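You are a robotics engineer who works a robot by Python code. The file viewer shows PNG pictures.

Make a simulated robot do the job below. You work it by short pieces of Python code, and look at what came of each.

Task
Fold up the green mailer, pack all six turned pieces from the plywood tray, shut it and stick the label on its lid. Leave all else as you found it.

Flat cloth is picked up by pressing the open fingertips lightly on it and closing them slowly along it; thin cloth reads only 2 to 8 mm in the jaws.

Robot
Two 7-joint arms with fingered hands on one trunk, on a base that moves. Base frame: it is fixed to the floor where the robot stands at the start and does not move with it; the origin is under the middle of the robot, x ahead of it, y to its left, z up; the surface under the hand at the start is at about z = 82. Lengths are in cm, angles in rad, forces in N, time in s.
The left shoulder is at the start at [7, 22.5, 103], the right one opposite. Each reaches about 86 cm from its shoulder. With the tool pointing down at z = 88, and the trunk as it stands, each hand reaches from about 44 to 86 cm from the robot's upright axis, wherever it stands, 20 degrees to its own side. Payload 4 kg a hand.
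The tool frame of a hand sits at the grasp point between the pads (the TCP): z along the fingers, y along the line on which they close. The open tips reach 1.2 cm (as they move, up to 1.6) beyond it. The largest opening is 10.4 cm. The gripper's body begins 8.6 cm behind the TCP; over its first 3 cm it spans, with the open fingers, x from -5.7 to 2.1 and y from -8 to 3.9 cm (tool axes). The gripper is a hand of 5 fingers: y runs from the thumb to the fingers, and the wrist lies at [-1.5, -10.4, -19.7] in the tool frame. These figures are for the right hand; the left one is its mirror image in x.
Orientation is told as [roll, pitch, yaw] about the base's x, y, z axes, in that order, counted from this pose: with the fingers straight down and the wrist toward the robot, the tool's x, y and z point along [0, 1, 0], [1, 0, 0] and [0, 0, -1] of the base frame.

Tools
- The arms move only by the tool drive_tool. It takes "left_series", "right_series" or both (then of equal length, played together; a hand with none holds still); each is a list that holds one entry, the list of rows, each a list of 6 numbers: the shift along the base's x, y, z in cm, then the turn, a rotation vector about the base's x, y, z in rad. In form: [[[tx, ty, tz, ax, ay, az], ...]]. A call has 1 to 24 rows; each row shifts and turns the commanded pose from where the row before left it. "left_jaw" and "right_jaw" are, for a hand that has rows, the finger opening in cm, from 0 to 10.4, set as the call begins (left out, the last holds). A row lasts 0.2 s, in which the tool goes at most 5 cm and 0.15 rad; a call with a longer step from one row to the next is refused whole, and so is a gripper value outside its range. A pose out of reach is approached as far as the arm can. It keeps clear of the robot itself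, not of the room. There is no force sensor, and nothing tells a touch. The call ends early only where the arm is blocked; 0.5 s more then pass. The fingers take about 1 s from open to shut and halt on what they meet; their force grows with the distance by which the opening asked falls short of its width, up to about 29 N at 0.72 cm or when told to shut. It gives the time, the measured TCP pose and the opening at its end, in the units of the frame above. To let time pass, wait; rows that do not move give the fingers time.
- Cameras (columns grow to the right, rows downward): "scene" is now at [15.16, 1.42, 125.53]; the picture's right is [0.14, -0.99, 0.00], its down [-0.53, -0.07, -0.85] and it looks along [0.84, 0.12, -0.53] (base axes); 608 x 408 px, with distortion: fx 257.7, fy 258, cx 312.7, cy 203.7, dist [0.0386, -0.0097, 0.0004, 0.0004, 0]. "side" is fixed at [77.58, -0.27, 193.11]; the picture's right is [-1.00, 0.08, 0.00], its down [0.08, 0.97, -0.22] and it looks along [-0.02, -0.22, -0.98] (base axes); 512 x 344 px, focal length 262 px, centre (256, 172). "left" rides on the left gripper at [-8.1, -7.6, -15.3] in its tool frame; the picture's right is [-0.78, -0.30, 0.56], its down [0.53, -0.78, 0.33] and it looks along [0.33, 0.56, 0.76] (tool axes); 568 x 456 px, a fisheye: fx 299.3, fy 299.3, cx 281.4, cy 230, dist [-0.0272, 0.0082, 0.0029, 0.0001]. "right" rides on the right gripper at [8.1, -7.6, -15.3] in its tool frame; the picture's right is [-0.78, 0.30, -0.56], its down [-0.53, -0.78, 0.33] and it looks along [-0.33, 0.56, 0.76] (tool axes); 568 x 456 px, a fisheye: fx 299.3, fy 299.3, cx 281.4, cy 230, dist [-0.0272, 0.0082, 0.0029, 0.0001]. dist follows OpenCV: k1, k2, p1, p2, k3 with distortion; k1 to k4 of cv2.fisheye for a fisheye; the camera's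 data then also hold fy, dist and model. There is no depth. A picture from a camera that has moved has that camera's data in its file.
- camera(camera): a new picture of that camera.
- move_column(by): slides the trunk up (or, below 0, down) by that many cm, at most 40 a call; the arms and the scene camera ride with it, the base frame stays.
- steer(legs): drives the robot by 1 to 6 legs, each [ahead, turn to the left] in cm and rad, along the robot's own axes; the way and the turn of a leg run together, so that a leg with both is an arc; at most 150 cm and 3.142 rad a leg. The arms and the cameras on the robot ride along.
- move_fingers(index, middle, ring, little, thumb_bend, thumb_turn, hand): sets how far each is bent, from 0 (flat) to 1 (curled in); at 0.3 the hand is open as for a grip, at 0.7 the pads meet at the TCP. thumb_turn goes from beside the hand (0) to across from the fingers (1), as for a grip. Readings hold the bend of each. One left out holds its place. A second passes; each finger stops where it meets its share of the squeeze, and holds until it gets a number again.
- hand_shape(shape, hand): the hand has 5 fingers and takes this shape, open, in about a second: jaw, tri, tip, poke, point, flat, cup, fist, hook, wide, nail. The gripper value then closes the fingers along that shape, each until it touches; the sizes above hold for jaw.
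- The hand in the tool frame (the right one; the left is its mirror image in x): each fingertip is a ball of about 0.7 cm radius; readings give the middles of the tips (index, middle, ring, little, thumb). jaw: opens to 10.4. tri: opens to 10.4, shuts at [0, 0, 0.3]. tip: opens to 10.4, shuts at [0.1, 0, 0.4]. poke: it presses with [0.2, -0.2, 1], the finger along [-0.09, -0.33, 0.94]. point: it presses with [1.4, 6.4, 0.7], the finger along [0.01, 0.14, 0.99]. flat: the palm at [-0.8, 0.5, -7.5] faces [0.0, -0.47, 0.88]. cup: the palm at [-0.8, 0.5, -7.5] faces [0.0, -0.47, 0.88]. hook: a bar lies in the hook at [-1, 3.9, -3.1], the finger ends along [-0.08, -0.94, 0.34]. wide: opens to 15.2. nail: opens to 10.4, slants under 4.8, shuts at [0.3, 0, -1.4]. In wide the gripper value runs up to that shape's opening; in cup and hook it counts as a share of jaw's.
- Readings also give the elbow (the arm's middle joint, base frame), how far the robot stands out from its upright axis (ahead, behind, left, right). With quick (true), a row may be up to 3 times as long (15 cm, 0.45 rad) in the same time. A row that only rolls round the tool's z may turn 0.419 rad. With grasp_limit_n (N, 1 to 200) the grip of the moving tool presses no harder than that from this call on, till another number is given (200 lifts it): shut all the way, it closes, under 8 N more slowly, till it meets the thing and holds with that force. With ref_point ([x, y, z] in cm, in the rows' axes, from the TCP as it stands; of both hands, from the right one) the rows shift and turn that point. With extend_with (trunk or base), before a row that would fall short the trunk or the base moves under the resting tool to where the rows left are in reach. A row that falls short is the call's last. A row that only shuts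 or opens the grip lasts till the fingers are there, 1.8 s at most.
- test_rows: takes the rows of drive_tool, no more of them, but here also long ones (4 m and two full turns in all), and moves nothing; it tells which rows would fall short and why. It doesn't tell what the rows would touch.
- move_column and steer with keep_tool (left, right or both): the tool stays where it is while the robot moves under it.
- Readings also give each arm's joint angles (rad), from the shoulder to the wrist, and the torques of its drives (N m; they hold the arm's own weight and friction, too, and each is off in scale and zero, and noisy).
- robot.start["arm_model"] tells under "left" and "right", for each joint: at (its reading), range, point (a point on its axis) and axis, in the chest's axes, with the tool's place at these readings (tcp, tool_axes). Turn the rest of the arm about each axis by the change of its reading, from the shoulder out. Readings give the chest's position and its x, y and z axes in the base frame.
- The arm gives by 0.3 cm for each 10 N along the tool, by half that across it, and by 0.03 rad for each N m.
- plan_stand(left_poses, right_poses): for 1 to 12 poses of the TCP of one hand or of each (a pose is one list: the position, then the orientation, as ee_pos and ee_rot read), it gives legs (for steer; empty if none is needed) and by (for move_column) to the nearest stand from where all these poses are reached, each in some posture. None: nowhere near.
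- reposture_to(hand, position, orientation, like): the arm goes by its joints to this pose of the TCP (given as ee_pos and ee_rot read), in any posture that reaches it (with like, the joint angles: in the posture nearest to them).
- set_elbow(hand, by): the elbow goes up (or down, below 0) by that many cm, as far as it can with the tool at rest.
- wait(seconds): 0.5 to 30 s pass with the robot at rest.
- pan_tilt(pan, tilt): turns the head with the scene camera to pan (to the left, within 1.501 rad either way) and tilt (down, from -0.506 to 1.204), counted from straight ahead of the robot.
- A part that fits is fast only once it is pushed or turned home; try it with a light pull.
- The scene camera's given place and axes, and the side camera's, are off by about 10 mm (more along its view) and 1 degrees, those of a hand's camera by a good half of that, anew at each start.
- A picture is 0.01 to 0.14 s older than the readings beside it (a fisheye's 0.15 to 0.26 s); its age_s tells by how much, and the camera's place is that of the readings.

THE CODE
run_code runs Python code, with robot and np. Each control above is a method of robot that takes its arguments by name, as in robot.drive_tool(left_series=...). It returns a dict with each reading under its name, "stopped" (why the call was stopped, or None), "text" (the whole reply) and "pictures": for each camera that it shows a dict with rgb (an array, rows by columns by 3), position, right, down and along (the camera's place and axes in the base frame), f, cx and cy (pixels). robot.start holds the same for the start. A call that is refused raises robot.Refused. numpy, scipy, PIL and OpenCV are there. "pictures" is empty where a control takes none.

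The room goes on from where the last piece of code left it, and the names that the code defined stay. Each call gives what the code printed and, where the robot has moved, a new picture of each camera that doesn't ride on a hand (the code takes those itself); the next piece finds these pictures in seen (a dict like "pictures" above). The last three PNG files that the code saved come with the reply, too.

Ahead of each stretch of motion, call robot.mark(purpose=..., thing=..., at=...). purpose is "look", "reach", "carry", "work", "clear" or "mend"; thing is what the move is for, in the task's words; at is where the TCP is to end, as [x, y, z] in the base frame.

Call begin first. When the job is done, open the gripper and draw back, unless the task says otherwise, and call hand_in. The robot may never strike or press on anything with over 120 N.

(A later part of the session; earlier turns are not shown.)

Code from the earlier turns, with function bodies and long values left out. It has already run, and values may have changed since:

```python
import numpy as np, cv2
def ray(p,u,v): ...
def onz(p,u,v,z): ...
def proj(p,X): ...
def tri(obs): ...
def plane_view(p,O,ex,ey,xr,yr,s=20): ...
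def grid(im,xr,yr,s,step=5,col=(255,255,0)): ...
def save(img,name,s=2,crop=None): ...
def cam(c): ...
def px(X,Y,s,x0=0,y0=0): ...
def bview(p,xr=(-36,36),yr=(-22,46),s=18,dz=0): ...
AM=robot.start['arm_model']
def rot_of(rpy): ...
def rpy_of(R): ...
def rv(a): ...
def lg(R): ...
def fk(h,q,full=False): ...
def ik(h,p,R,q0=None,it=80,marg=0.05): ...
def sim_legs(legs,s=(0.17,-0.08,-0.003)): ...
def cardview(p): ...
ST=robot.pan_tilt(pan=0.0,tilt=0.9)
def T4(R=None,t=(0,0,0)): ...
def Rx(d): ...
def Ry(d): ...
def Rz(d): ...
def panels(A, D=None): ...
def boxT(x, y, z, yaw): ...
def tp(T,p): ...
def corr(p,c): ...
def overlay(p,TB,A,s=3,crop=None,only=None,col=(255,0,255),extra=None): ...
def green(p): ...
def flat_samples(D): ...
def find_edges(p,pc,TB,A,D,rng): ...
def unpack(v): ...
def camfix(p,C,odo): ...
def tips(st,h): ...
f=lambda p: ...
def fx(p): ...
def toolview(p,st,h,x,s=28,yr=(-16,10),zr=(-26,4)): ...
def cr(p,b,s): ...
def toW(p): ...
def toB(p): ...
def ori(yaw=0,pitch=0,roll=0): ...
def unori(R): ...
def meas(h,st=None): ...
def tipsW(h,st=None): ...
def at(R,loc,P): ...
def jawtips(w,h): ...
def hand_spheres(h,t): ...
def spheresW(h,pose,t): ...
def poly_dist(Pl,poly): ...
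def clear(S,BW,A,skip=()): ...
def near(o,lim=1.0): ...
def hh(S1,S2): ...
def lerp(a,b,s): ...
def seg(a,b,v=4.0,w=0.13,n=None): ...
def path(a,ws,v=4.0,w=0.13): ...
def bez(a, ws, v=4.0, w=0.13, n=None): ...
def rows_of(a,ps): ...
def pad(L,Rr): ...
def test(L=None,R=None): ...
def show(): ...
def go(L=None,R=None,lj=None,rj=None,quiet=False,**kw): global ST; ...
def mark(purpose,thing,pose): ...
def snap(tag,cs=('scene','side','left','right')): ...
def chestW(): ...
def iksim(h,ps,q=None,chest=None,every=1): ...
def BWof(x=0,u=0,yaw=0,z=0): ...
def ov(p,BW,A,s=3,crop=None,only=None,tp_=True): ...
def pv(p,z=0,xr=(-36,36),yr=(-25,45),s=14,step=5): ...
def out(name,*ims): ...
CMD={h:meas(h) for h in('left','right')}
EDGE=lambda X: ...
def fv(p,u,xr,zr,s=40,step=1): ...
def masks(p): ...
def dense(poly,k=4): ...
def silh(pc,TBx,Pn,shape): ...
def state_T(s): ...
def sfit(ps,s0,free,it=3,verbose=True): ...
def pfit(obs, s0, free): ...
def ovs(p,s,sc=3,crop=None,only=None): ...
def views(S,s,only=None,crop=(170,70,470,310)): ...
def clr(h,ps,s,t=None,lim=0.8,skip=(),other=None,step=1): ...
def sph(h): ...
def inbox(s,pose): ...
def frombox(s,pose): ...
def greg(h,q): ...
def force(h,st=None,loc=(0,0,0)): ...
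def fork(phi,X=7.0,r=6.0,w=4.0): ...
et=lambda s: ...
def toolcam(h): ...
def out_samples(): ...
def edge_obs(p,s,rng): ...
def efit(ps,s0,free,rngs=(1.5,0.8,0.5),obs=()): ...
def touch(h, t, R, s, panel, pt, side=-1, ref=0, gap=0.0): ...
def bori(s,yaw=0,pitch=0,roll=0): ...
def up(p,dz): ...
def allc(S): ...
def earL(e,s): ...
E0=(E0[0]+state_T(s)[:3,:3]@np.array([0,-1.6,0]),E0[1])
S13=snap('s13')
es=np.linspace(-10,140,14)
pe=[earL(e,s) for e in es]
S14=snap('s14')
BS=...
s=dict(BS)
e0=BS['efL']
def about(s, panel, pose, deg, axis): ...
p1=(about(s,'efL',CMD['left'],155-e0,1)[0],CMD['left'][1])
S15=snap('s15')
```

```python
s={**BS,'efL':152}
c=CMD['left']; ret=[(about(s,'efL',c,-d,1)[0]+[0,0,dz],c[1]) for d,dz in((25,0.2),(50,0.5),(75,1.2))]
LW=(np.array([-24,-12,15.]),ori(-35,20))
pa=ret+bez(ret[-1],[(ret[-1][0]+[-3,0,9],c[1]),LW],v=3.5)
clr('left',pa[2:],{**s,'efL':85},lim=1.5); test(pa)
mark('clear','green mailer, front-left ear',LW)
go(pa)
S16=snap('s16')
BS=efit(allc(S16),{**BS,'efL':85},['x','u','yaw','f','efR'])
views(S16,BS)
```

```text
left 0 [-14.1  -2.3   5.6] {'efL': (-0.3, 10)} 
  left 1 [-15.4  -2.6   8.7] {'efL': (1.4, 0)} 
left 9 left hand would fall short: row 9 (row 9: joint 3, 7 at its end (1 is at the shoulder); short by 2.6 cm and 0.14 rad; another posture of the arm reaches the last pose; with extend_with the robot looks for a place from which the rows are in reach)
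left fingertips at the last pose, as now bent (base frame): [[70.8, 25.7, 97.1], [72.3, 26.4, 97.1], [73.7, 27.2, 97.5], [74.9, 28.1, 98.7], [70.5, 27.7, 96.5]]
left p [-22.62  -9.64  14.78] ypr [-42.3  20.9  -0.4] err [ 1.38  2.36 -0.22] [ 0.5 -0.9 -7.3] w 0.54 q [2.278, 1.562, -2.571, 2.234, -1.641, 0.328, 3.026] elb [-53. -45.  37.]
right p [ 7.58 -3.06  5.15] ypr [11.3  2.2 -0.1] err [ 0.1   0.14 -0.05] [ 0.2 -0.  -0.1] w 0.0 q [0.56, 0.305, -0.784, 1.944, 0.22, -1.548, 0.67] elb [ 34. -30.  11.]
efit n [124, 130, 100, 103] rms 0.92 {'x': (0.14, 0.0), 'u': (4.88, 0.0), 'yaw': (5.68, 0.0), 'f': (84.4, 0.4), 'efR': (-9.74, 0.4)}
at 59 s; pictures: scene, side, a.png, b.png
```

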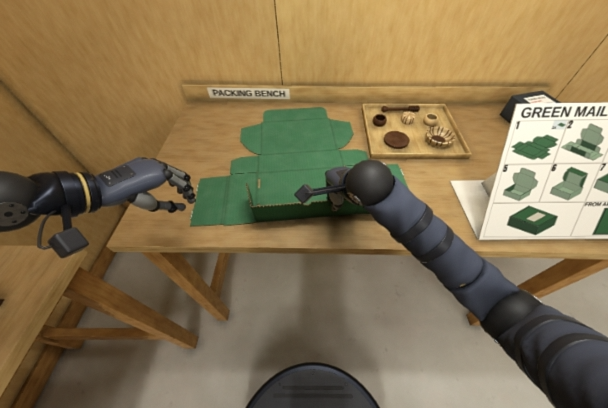

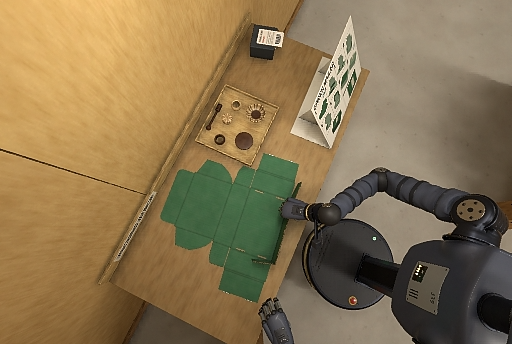

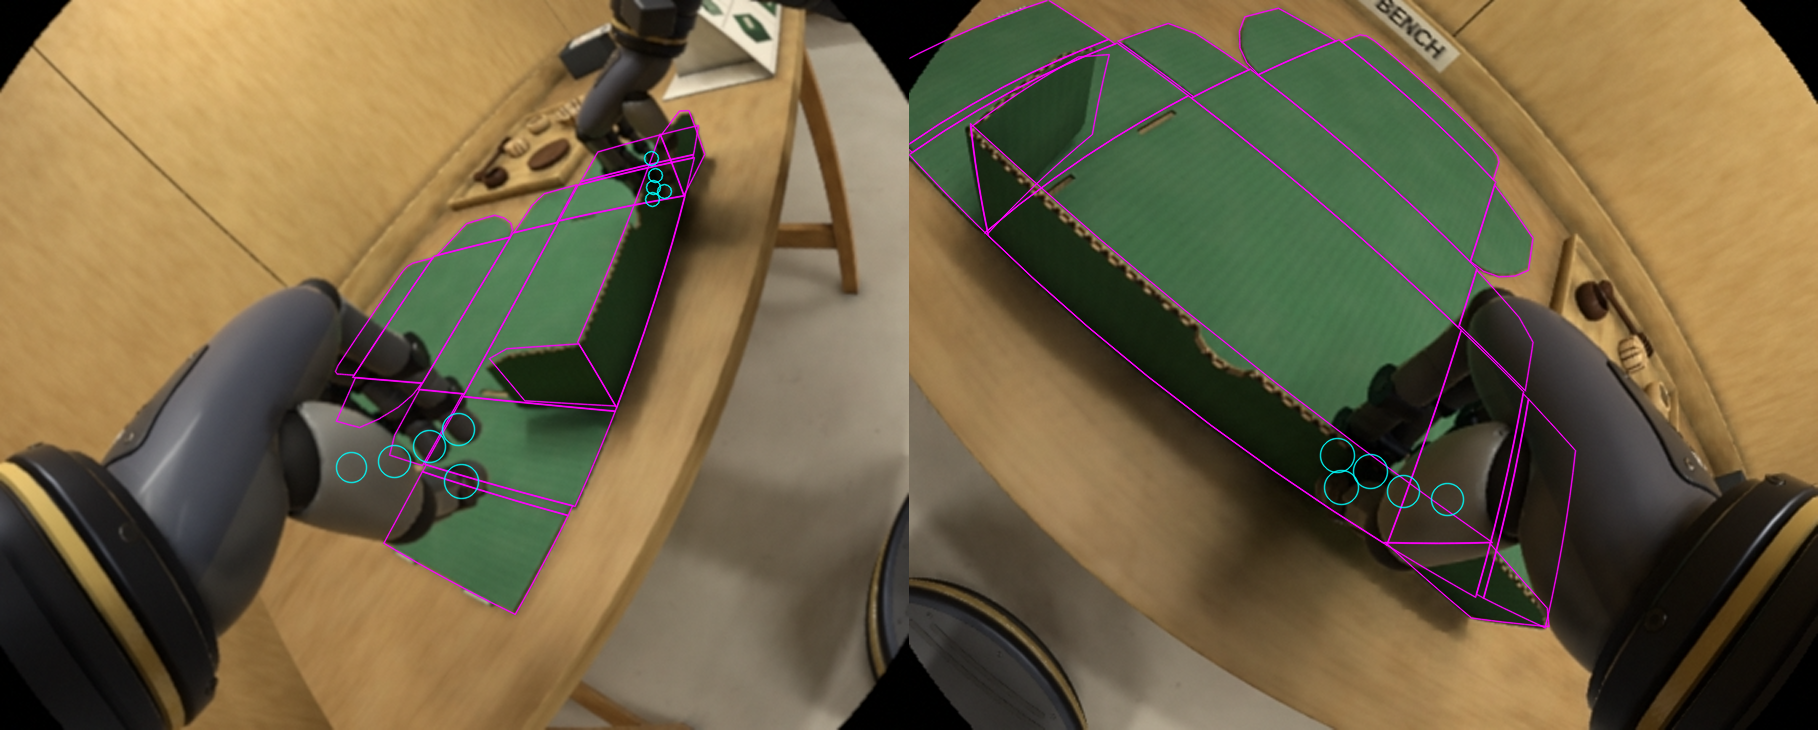

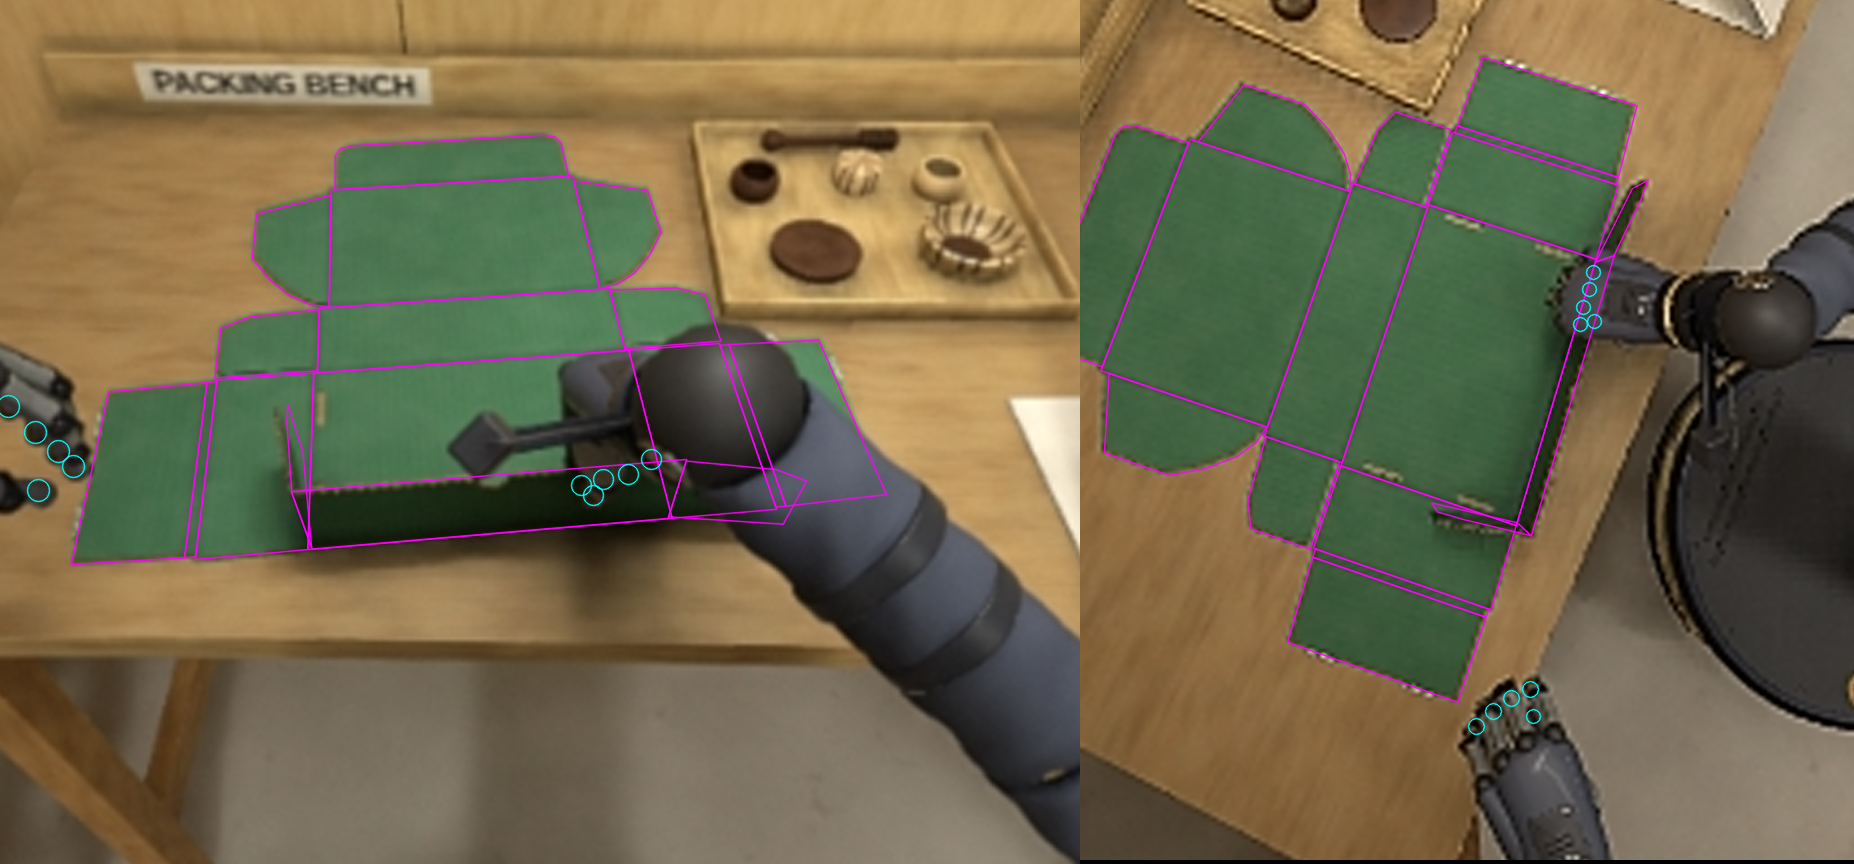

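```python
BS=efit(allc(S16),{**BS,'efL':80},['x','u','yaw','f','efR','efL'],obs=[(S16['right'],'efL',(-8.18,-6.1,-.15),px(1095-909,52,1.6))])
q13=np.array(S13['left']['st']['left_joint angles'])
iksim('left',path(E0,pe),q13,every=3)
def postures(h,pose,chest=None,q0=None):
    # all elbow swivels for a pose, wrist in its plain branch
    o,C=chest or chestW(); p=C.T@(pose[0]-o); R=C.T@pose[1]; res_=[]
    rs=np.random.RandomState(0); lo,hi=np.array(AM[h]['range']).T
    for k in range(40):
        q=np.array([rs.uniform(-.5,1.5),rs.uniform(-.2,1.3),rs.uniform(-1.8,0.3),rs.uniform(1,2.3),rs.uniform(-1,1),-1.2,rs.uniform(-1,1)])
        q,e1,e2,pts=ik(h,p,R,q,it=40,marg=0.05)
        if e1<0.1 and e2<0.01: res_.append((q,pts[3]@C.T+o))
    res_.sort(key=lambda x:x[1][2]); return res_
tflat=np.array([[-1.8,10.5,-2.0],[1.1,10.6,-1.9],[3.2,10.1,-2.2],[5.3,8,-3.2],[-4.2,0,-5]])
BT=dict(x=-6,u=-3,yaw=88,f=80,efL=80,efR=-10)
o,Cc=chestW()
for back,dz in((0,0),(8,0),(8,-8),(0,-8)):
    print('--- back',back,'dz',dz)
    for P_,R in(((-10.5,14.5,-1.3),(-100,35)),((-10.5,9.6,6),(-105,15)),((-10.5,4.5,5),(-105,5))):
        pose=inbox(BT,at(ori(*R),tflat[0],P_)); L_=postures('left',pose,(o+[0,-back,dz],Cc))
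        for q,e in L_[::max(1,len(L_)//3)][:4]: print(P_,q.round(2),e.round(0))
```

```text
efit n [124, 130, 100, 104] rms 0.94 {'x': (0.14, 0.0), 'u': (4.88, 0.0), 'yaw': (5.68, 0.0), 'f': (84.52, 0.4), 'efR': (-9.73, 0.4), 'efL': (80.7, 0.8)}
0 [-0.21  0.72 -0.56  2.37 -0.47 -0.98  1.03] 0.0 0.0 elbow [-41. -51.  12.]
3 [-0.06  0.99 -0.53  2.26 -0.11 -0.66  0.99] 0.0 0.0 elbow [-47. -47.  18.]
6 [ 0.33  1.12 -0.82  2.07  0.31 -0.38  0.75] 0.0 0.0 elbow [-49. -41.  23.]
9 [ 1.01  1.13 -1.52  1.89  0.95 -0.12  0.25] 0.0 0.0 elbow [-49. -34.  29.]
12 [ 1.76  0.8  -2.51  1.73  1.03  0.35  0.44] 0.0 0.0 elbow [-42. -24.  40.]
13 [ 1.79  0.73 -2.56  1.69  0.92  0.43  0.55] 0.0 0.0 elbow [-41. -23.  41.]
--- back 0 dz 0
(-10.5, 14.5, -1.3) [-0.53 -0.31  0.6   1.98  1.39 -0.85 -1.55] [-11. -63.   9.]
(-10.5, 14.5, -1.3) [-0.76  0.43  0.02  1.98 -0.16  0.07  0.5 ] [-34. -67.  14.]
(-10.5, 14.5, -1.3) [-0.76  0.52 -0.05  1.98  0.93  0.11 -0.55] [-36. -66.  15.]
(-10.5, 14.5, -1.3) [ 0.34  1.2  -1.69  1.98 -1.29 -1.08  2.3 ] [-50. -43.  24.]
--- back 8 dz 0
(-10.5, 14.5, -1.3) [-0.4  -0.09  0.4   1.87  1.25 -0.63 -1.31] [-18. -67.   6.]
(-10.5, 14.5, -1.3) [-0.5   0.48 -0.06  1.87  0.39 -0.06  0.  ] [-35. -68.  11.]
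(-10.5, 14.5, -1.3) [-0.5   0.52 -0.1   1.87 -0.33 -0.06  0.76] [-36. -68.  11.]
(-10.5, 14.5, -1.3) [ 0.41  1.14 -1.54  1.87 -1.17 -0.88  2.27] [-49. -49.  23.]
(-10.5, 9.6, 6) [-0.28 -0.08  0.3   2.34  0.49 -1.27 -0.54] [-18. -63.   5.]
(-10.5, 9.6, 6) [-0.36  0.36  0.09  2.34  0.47 -1.05 -0.09] [-32. -65.   8.]
(-10.5, 9.6, 6) [-0.27  1.01 -0.32  2.34  0.21 -0.8   0.73] [-47. -59.  19.]
(-10.5, 9.6, 6) [ 0.79  1.34 -1.57  2.34 -0.13 -0.78  1.47] [-51. -49.  31.]
(-10.5, 4.5, 5) [-0.19 -0.01  0.04  2.38  0.22 -1.48 -0.27] [-20. -60.   5.]
(-10.5, 4.5, 5) [-0.15 -0.34  0.21  2.38  0.12 -1.54 -0.61] [ -9. -59.   6.]
(-10.5, 4.5, 5) [-0.01  0.79 -0.46  2.38  0.33 -1.23  0.59] [-43. -54.  14.]
(-10.5, 4.5, 5) [ 0.93  1.15 -1.57  2.38  0.25 -1.04  1.27] [-49. -43.  28.]
--- back 8 dz -8
(-10.5, 14.5, -1.3) [-0.35 -0.22  0.51  2.14  0.99 -0.88 -1.07] [-14. -66.  -2.]
(-10.5, 14.5, -1.3) [-0.55  0.4   0.11  2.14  0.61 -0.34 -0.22] [-33. -70.   3.]
(-10.5, 14.5, -1.3) [-0.54  0.81 -0.15  2.14 -0.56 -0.32  1.22] [-44. -66.   9.]
(-10.5, 14.5, -1.3) [ 0.52  1.31 -1.55  2.14 -0.99 -0.87  2.12] [-51. -50.  20.]
--- back 0 dz -8
(-10.5, 14.5, -1.3) [-0.56 -0.33  0.61  2.25  1.22 -0.94 -1.26] [-10. -63.   2.]
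(-10.5, 14.5, -1.3) [-0.86  0.45  0.14  2.25  0.52 -0.14 -0.12] [-35. -69.   8.]
(-10.5, 14.5, -1.3) [-0.88  0.76 -0.02  2.25 -1.07 -0.27  1.62] [-43. -65.  13.]
(-10.5, 14.5, -1.3) [ 0.45  1.39 -1.73  2.25 -1.19 -1.05  2.19] [-52. -44.  22.]
at 59 s; pictures: none, as the robot has not moved
```

```python
def ok(L=None,R=None):
    good=True
    for h,ps in(('left',L),('right',R)):
        if ps:
            k=int(np.ceil(len(ps)/24)); q=ps[::-1][::k][::-1]
            t=robot.test_rows(**{h+'_series':[rows_of(CMD[h],q)]})['text']
            if 'every row is in reach' not in t: print(h,len(ps),t[:500]); good=False
    return good
CMD['left']=meas('left')
G=frombox(BS,CMD['right']); print(G[0],unori(G[1]))
def bstate(t):
    a=min(1,t/0.45); a=a*a*(3-2*a)
    return {**BS,'x':BS['x']+(-6-BS['x'])*a,'u':BS['u']+(-1.0-BS['u'])*a-3.2*t*t,'yaw':BS['yaw']+(89-BS['yaw'])*t}
sts=[bstate(t) for t in np.linspace(0,1,21)[1:]]; pr=[inbox(s,G) for s in sts]
dmin=[]
for s in sts:
    Q=np.vstack([tp(state_T(s)@T,dense(poly,6)) for T,poly in panels(s).values()])
    dmin.append(np.hypot(np.maximum(20.4-Q[:,0],0),np.maximum(18.6-Q[:,1],0)).min())
print(np.round(dmin,1),Q[:,0].min())
clr('left',[CMD['left']]*20,sts,lim=3); iksim('right',pr,every=5)
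if ok(None,pr) and min(dmin)>1.5:
    mark('carry','green mailer',pr[-1])
    go(None,pr,rj=0,grasp_limit_n=200)
    S17=snap('s17'); BS=sfit(allc(S17)[:2],sts[-1],['x','u','yaw'],it=2); BS=efit(allc(S17),BS,['x','u','yaw','f','efR','efL'])
    views(S17,BS,crop=(110,80,430,320))
```

```text
[ 6.514 -8.77   5.2  ] [5.809 2.    0.   ]
[ 1.   0.   0.   0.   0.3  1.7  3.2  4.   4.1  3.8  3.5  3.6  4.8  6.4  8.1  9.8 11.7 13.1 14.3 15.6] -46.616163831304966
0 [ 0.57  0.33 -0.77  1.93  0.29 -1.5   0.6 ] 0.0 0.0 elbow [ 35. -30.  12.]
5 [ 0.61  0.38 -0.8   1.91  0.55 -1.36  0.3 ] 0.0 0.0 elbow [ 36. -30.  13.]
10 [ 0.72  0.4  -0.81  1.74  0.9  -1.25 -0.13] 0.0 0.0 elbow [ 37. -27.  15.]
15 [ 0.85  0.33 -0.83  1.44  1.21 -1.29 -0.64] 0.0 0.0 elbow [ 35. -24.  18.]
19 [ 0.97  0.21 -0.85  1.16  1.37 -1.39 -1.01] 0.0 0.0 elbow [ 31. -21.  20.]
at 59 s; pictures: scene, side
```

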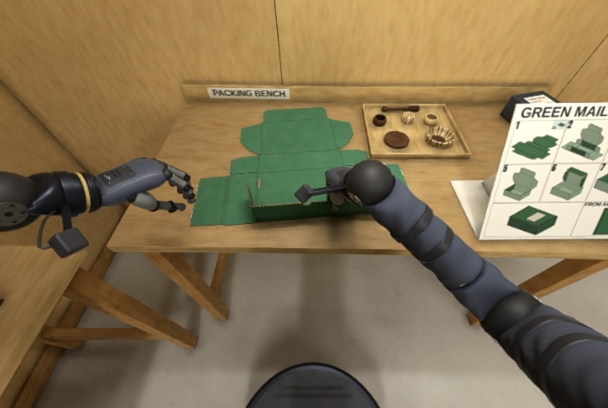

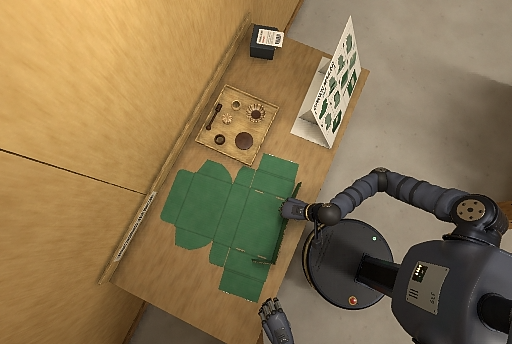

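```python
def bstate(t):
    f=lambda xs,ys:float(np.interp(t,xs,ys))
    return {**BS,'x':f([0,.1,.25,.45,1],[BS['x'],-1.3,-4.5,-6.5,-6]),'u':f([0,.1,.25,.45,1],[BS['u'],2.2,-0.8,-2,-4.2]),'yaw':f([0,.1,.25,.45,1],[BS['yaw'],7,14,32,89])}
sts=[bstate(t) for t in np.linspace(0,1,21)[1:]]; pr=[inbox(s,G) for s in sts]
dmin=[]
for s in sts:
    Q=np.vstack([tp(state_T(s)@T,dense(poly,6)) for T,poly in panels(s).values()])
    dmin.append(np.hypot(np.maximum(20.4-Q[:,0],0),np.maximum(18.6-Q[:,1],0)).min())
print(np.round(dmin,1),Q[:,0].min())
clr('left',[CMD['left']]*20,sts,lim=3)
if ok(None,pr) and min(dmin)>1.4:
    mark('carry','green mailer',pr[-1])
    go(None,pr,rj=0,grasp_limit_n=200)
    S17=snap('s17'); BS=sfit(allc(S17)[:2],sts[-1],['x','u','yaw'],it=2); BS=efit(allc(S17),BS,['x','u','yaw','f','efR','efL'])
    views(S17,BS,crop=(110,80,430,320))
```

```text
[ 1.6  2.7  4.4  4.6  4.5  2.8  2.6  3.8  4.7  4.9  4.9  4.7  4.2  4.5  6.2  8.3 10.5 12.7 14.1 15.6] -46.616163831304966
left p [-22.59  -9.94  14.89] ypr [-42.3  21.   -0.5] err [ 0.03 -0.3   0.11] [ 0.  -0.2 -0. ] w 0.54 q [2.278, 1.564, -2.571, 2.232, -1.635, 0.328, 3.019] elb [-53. -45.  37.]
right p [2.83 2.12 5.55] ypr [94.1  2.2 -0.3] err [-0.05 -0.04  0.35] [ 0.3  0.2 -0.7] w 0.0 q [0.958, 0.22, -0.845, 1.176, 1.36, -1.391, -1.002] elb [ 31. -21.  20.]
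sfit 31152 -> 5155 {'x': -6.05, 'u': 7.38, 'yaw': 15.18}
efit n [139, 155, 110, 80] rms 1.37 {'x': (-6.02, 0.0), 'u': (7.06, 0.0), 'yaw': (15.08, 0.0), 'f': (93.98, 0.4), 'efR': (-7.81, 0.6), 'efL': (58.97, 2.6)}
at 63 s; pictures: scene, side, a.png, b.png
```

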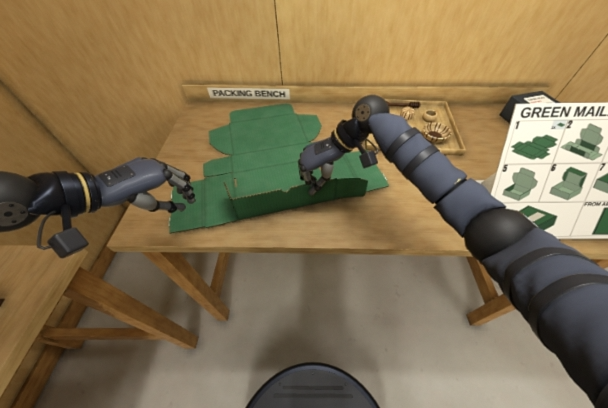

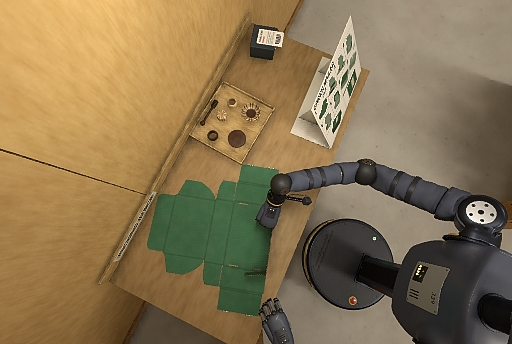

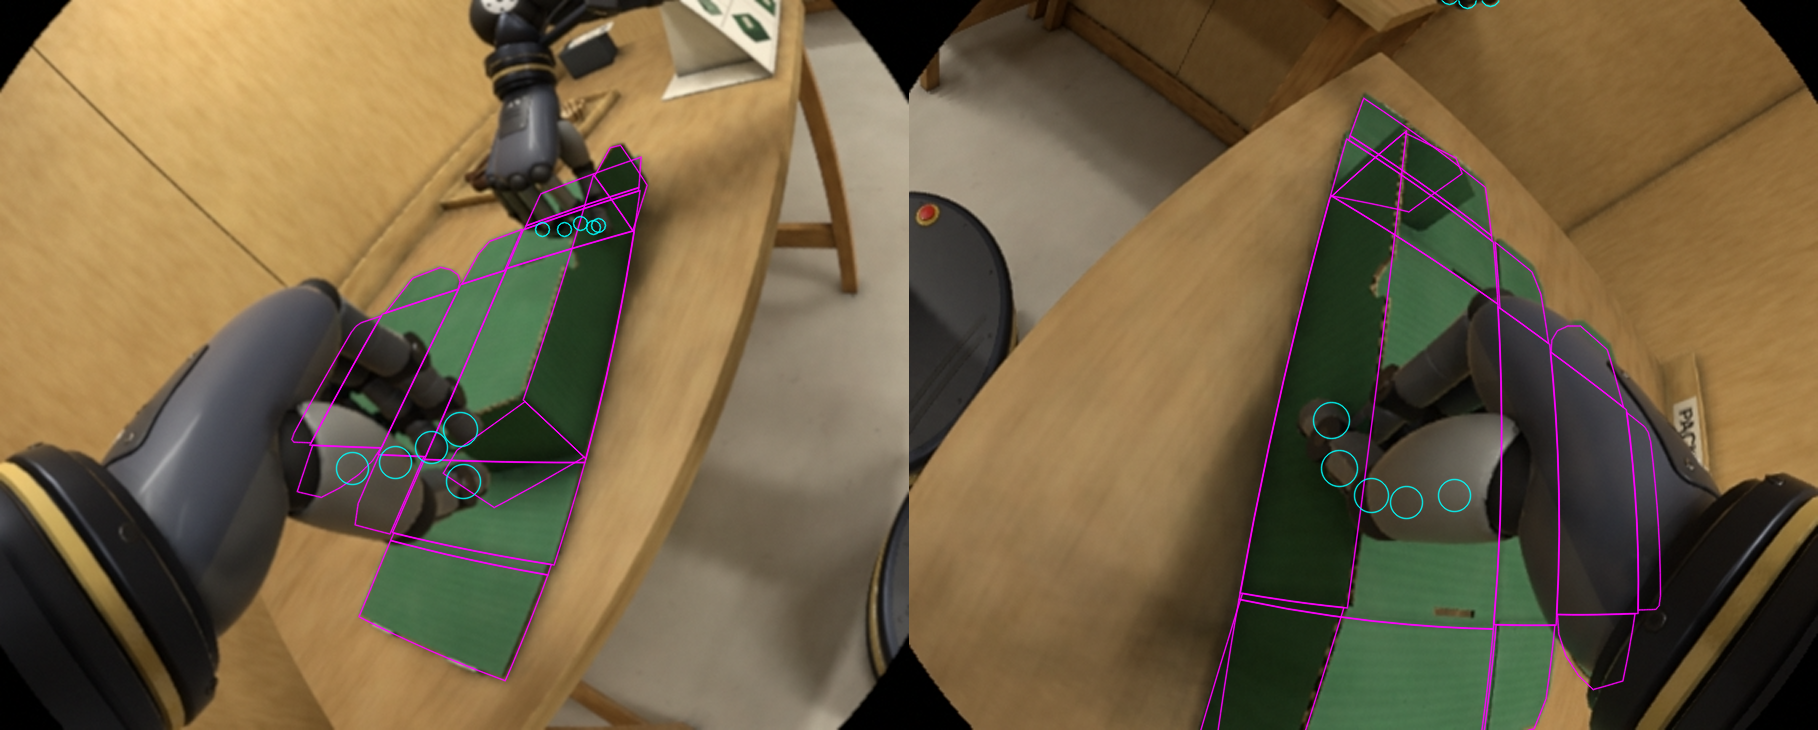

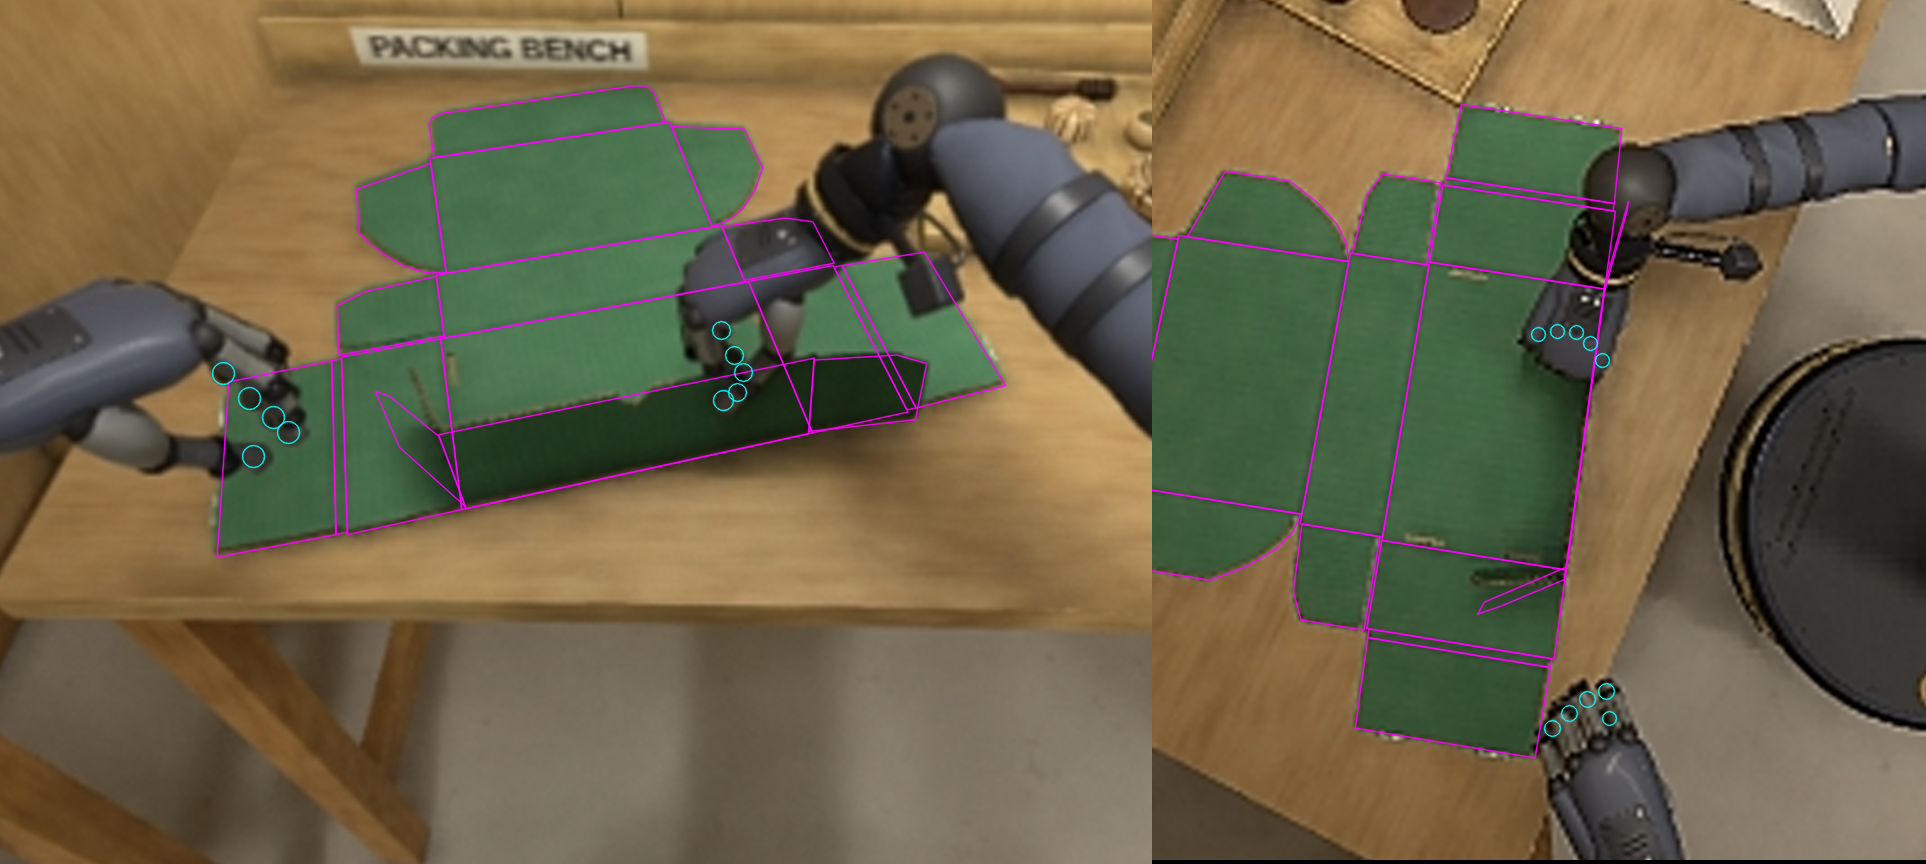

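```python
out('a.png',pv(S16['side'],1.0,(10,60),(5,55),17),pv(S17['side'],1.0,(10,60),(5,55),17))
save(np.hstack([S17['left']['rgb'][60:200,260:440],S17['right']['rgb'][210:350,220:400]]),'b.png',5)
print(ST['right_fingertips'],ST['right_bend'],force('right'))
BS=efit(allc(S17),{**BS,'efL':80},['x','u','yaw','f','efR','z','rx'],rngs=(0.8,0.5))
print(frombox(BS,(tipsW('right')[4],np.eye(3)))[0],[frombox(BS,(t,np.eye(3)))[0].round(1) for t in tipsW('right')])
```

```text
[[0.56, -0.23, 0.2], [-0.96, -0.72, -0.15], [-2.64, -0.23, -0.16], [-4.2, 0.65, -1.15], [1.99, 0.91, -0.66]] [0.72, 0.75, 0.73, 0.71, 0.78, 0.91] [ 0.2 -3.6  2.4]
efit n [139, 155, 109, 80] rms 1.05 {'x': (-6.03, 0.0), 'u': (6.96, 0.0), 'yaw': (15.12, 0.0), 'f': (95.16, 0.4), 'efR': (-7.98, 0.6), 'z': (0.18, 0.0), 'rx': (0.43, 0.1)}
[ 6.043 -8.721  6.118] [array([ 7.4, -7.5,  5.2]), array([ 8.2, -6.1,  5.5]), array([ 8. , -4.4,  5.6]), array([ 7.5, -2.7,  6.6]), array([ 6. , -8.7,  6.1])]
at 63 s; pictures: a.png, b.png
```

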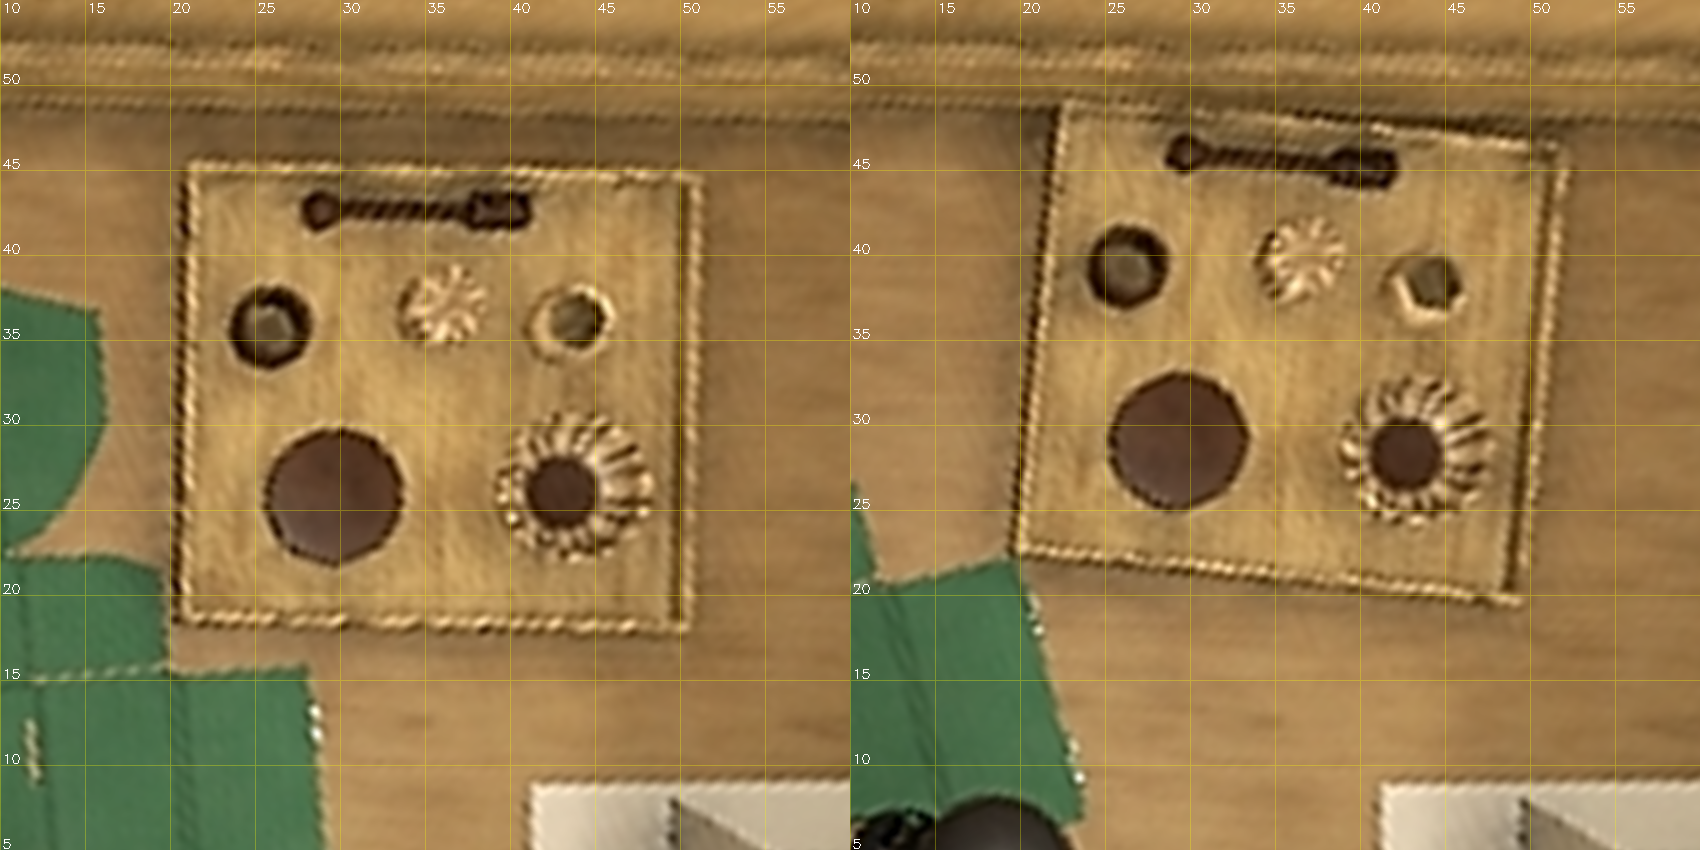

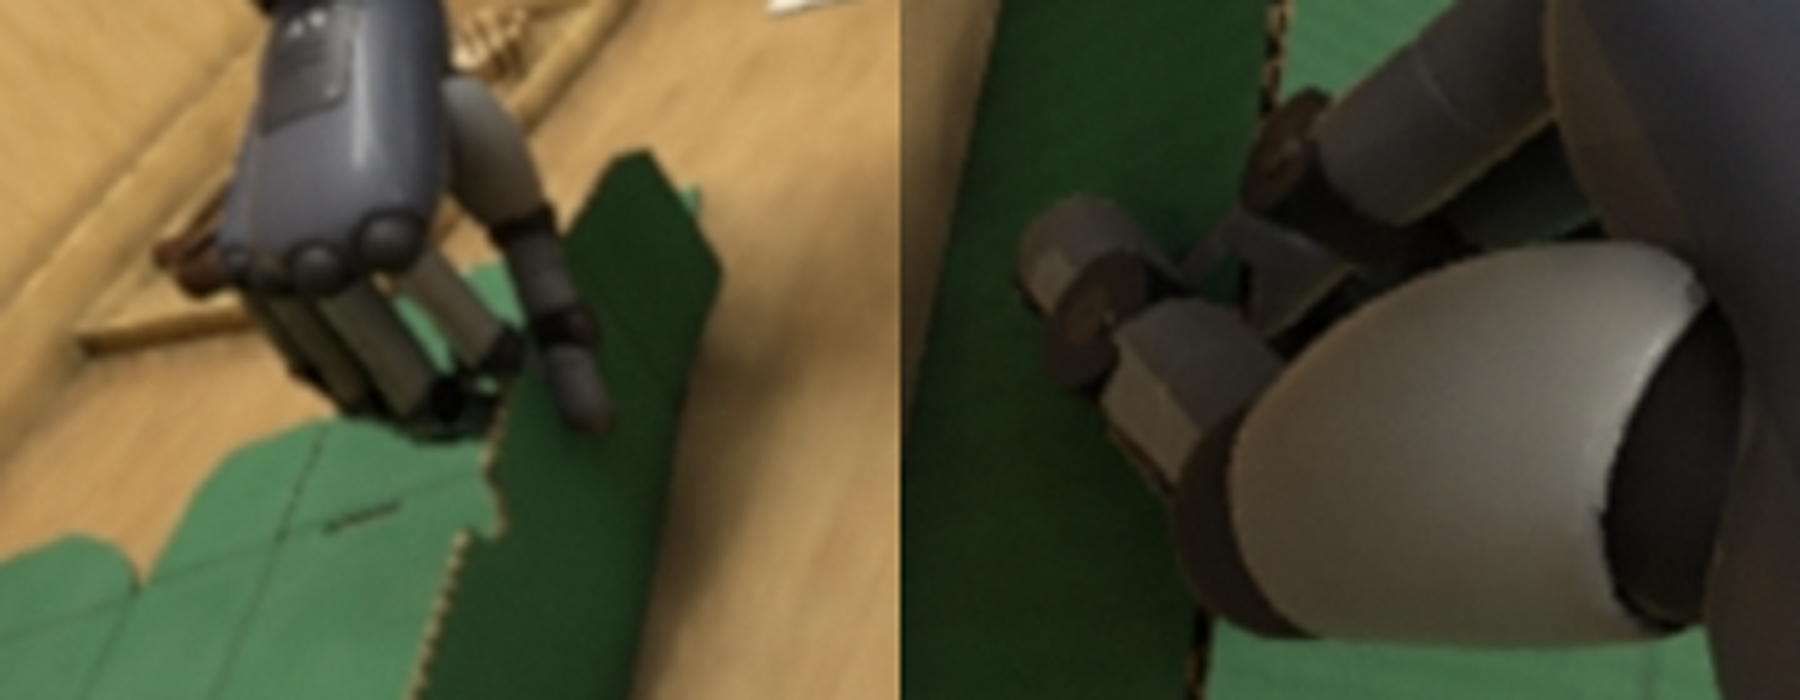

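```python
c=CMD['right']; piv=(tipsW('right')[0]+tipsW('right')[4])/2; loc=c[1].T@(piv-meas('right')[0]); print(piv,loc)
pr=[]
for i in range(1,13):
    t=i/12; a=min(1,t/0.45); yaw=np.interp(t,[0,0.12,1],[94.8,94,15])
    pr.append(at(ori(yaw,2),loc*(1-t)+np.array([0,-0.45,0.35])*t,piv+np.array([-1.5*a,-6.0*a,-0.35*t])))
if ok(None,pr):
    mark('mend','green mailer',pr[-1])
    go(None,pr,rj=0,grasp_limit_n=10)
    print(ST['right_fingertips'],force('right'))
    S18=snap('s18'); BS=sfit(allc(S18)[:2],{**BS,'u':1,'x':-7.5,'yaw':12,'z':0,'rx':0,'f':86},['x','u','yaw'],it=2); BS=efit(allc(S18),BS,['x','u','yaw','f','efR'])
    views(S18,BS,crop=(110,80,430,320))
```

```text
[2.596 0.827 5.785] [ 1.272  0.354 -0.223]
left p [-22.62  -9.72  14.81] ypr [-42.3  21.1  -0.4] err [ 0.01 -0.08  0.03] [ 0.1 -0.2 -0. ] w 0.54 q [2.272, 1.56, -2.574, 2.231, -1.641, 0.319, 3.021] elb [-53. -45.  37.]
right p [ 0.96 -4.77  5.84] ypr [14.6  2.2  0.2] err [-0.02 -0.02  0.04] [ 0.1  0.2 -0.4] w 0.0 q [0.613, 0.188, -0.902, 1.897, 0.176, -1.58, 0.728] elb [ 30. -29.  11.]
[[0.69, 0.35, 0.43], [-1.0, -0.34, 0.14], [-2.72, 0.22, -0.14], [-4.19, 0.18, -1.18], [1.59, -0.65, 0.12]] [ 0.3 -0.3 -0.6]
sfit 18544 -> 3831 {'x': -4.53, 'u': 4.64, 'yaw': -12.32}
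efit n [133, 161, 106, 121] rms 1.41 {'x': (-4.58, 0.0), 'u': (4.34, 0.0), 'yaw': (-12.46, 0.1), 'f': (92.46, 0.4), 'efR': (-7.54, 0.6)}
at 66 s; pictures: scene, side, a.png, b.png
```

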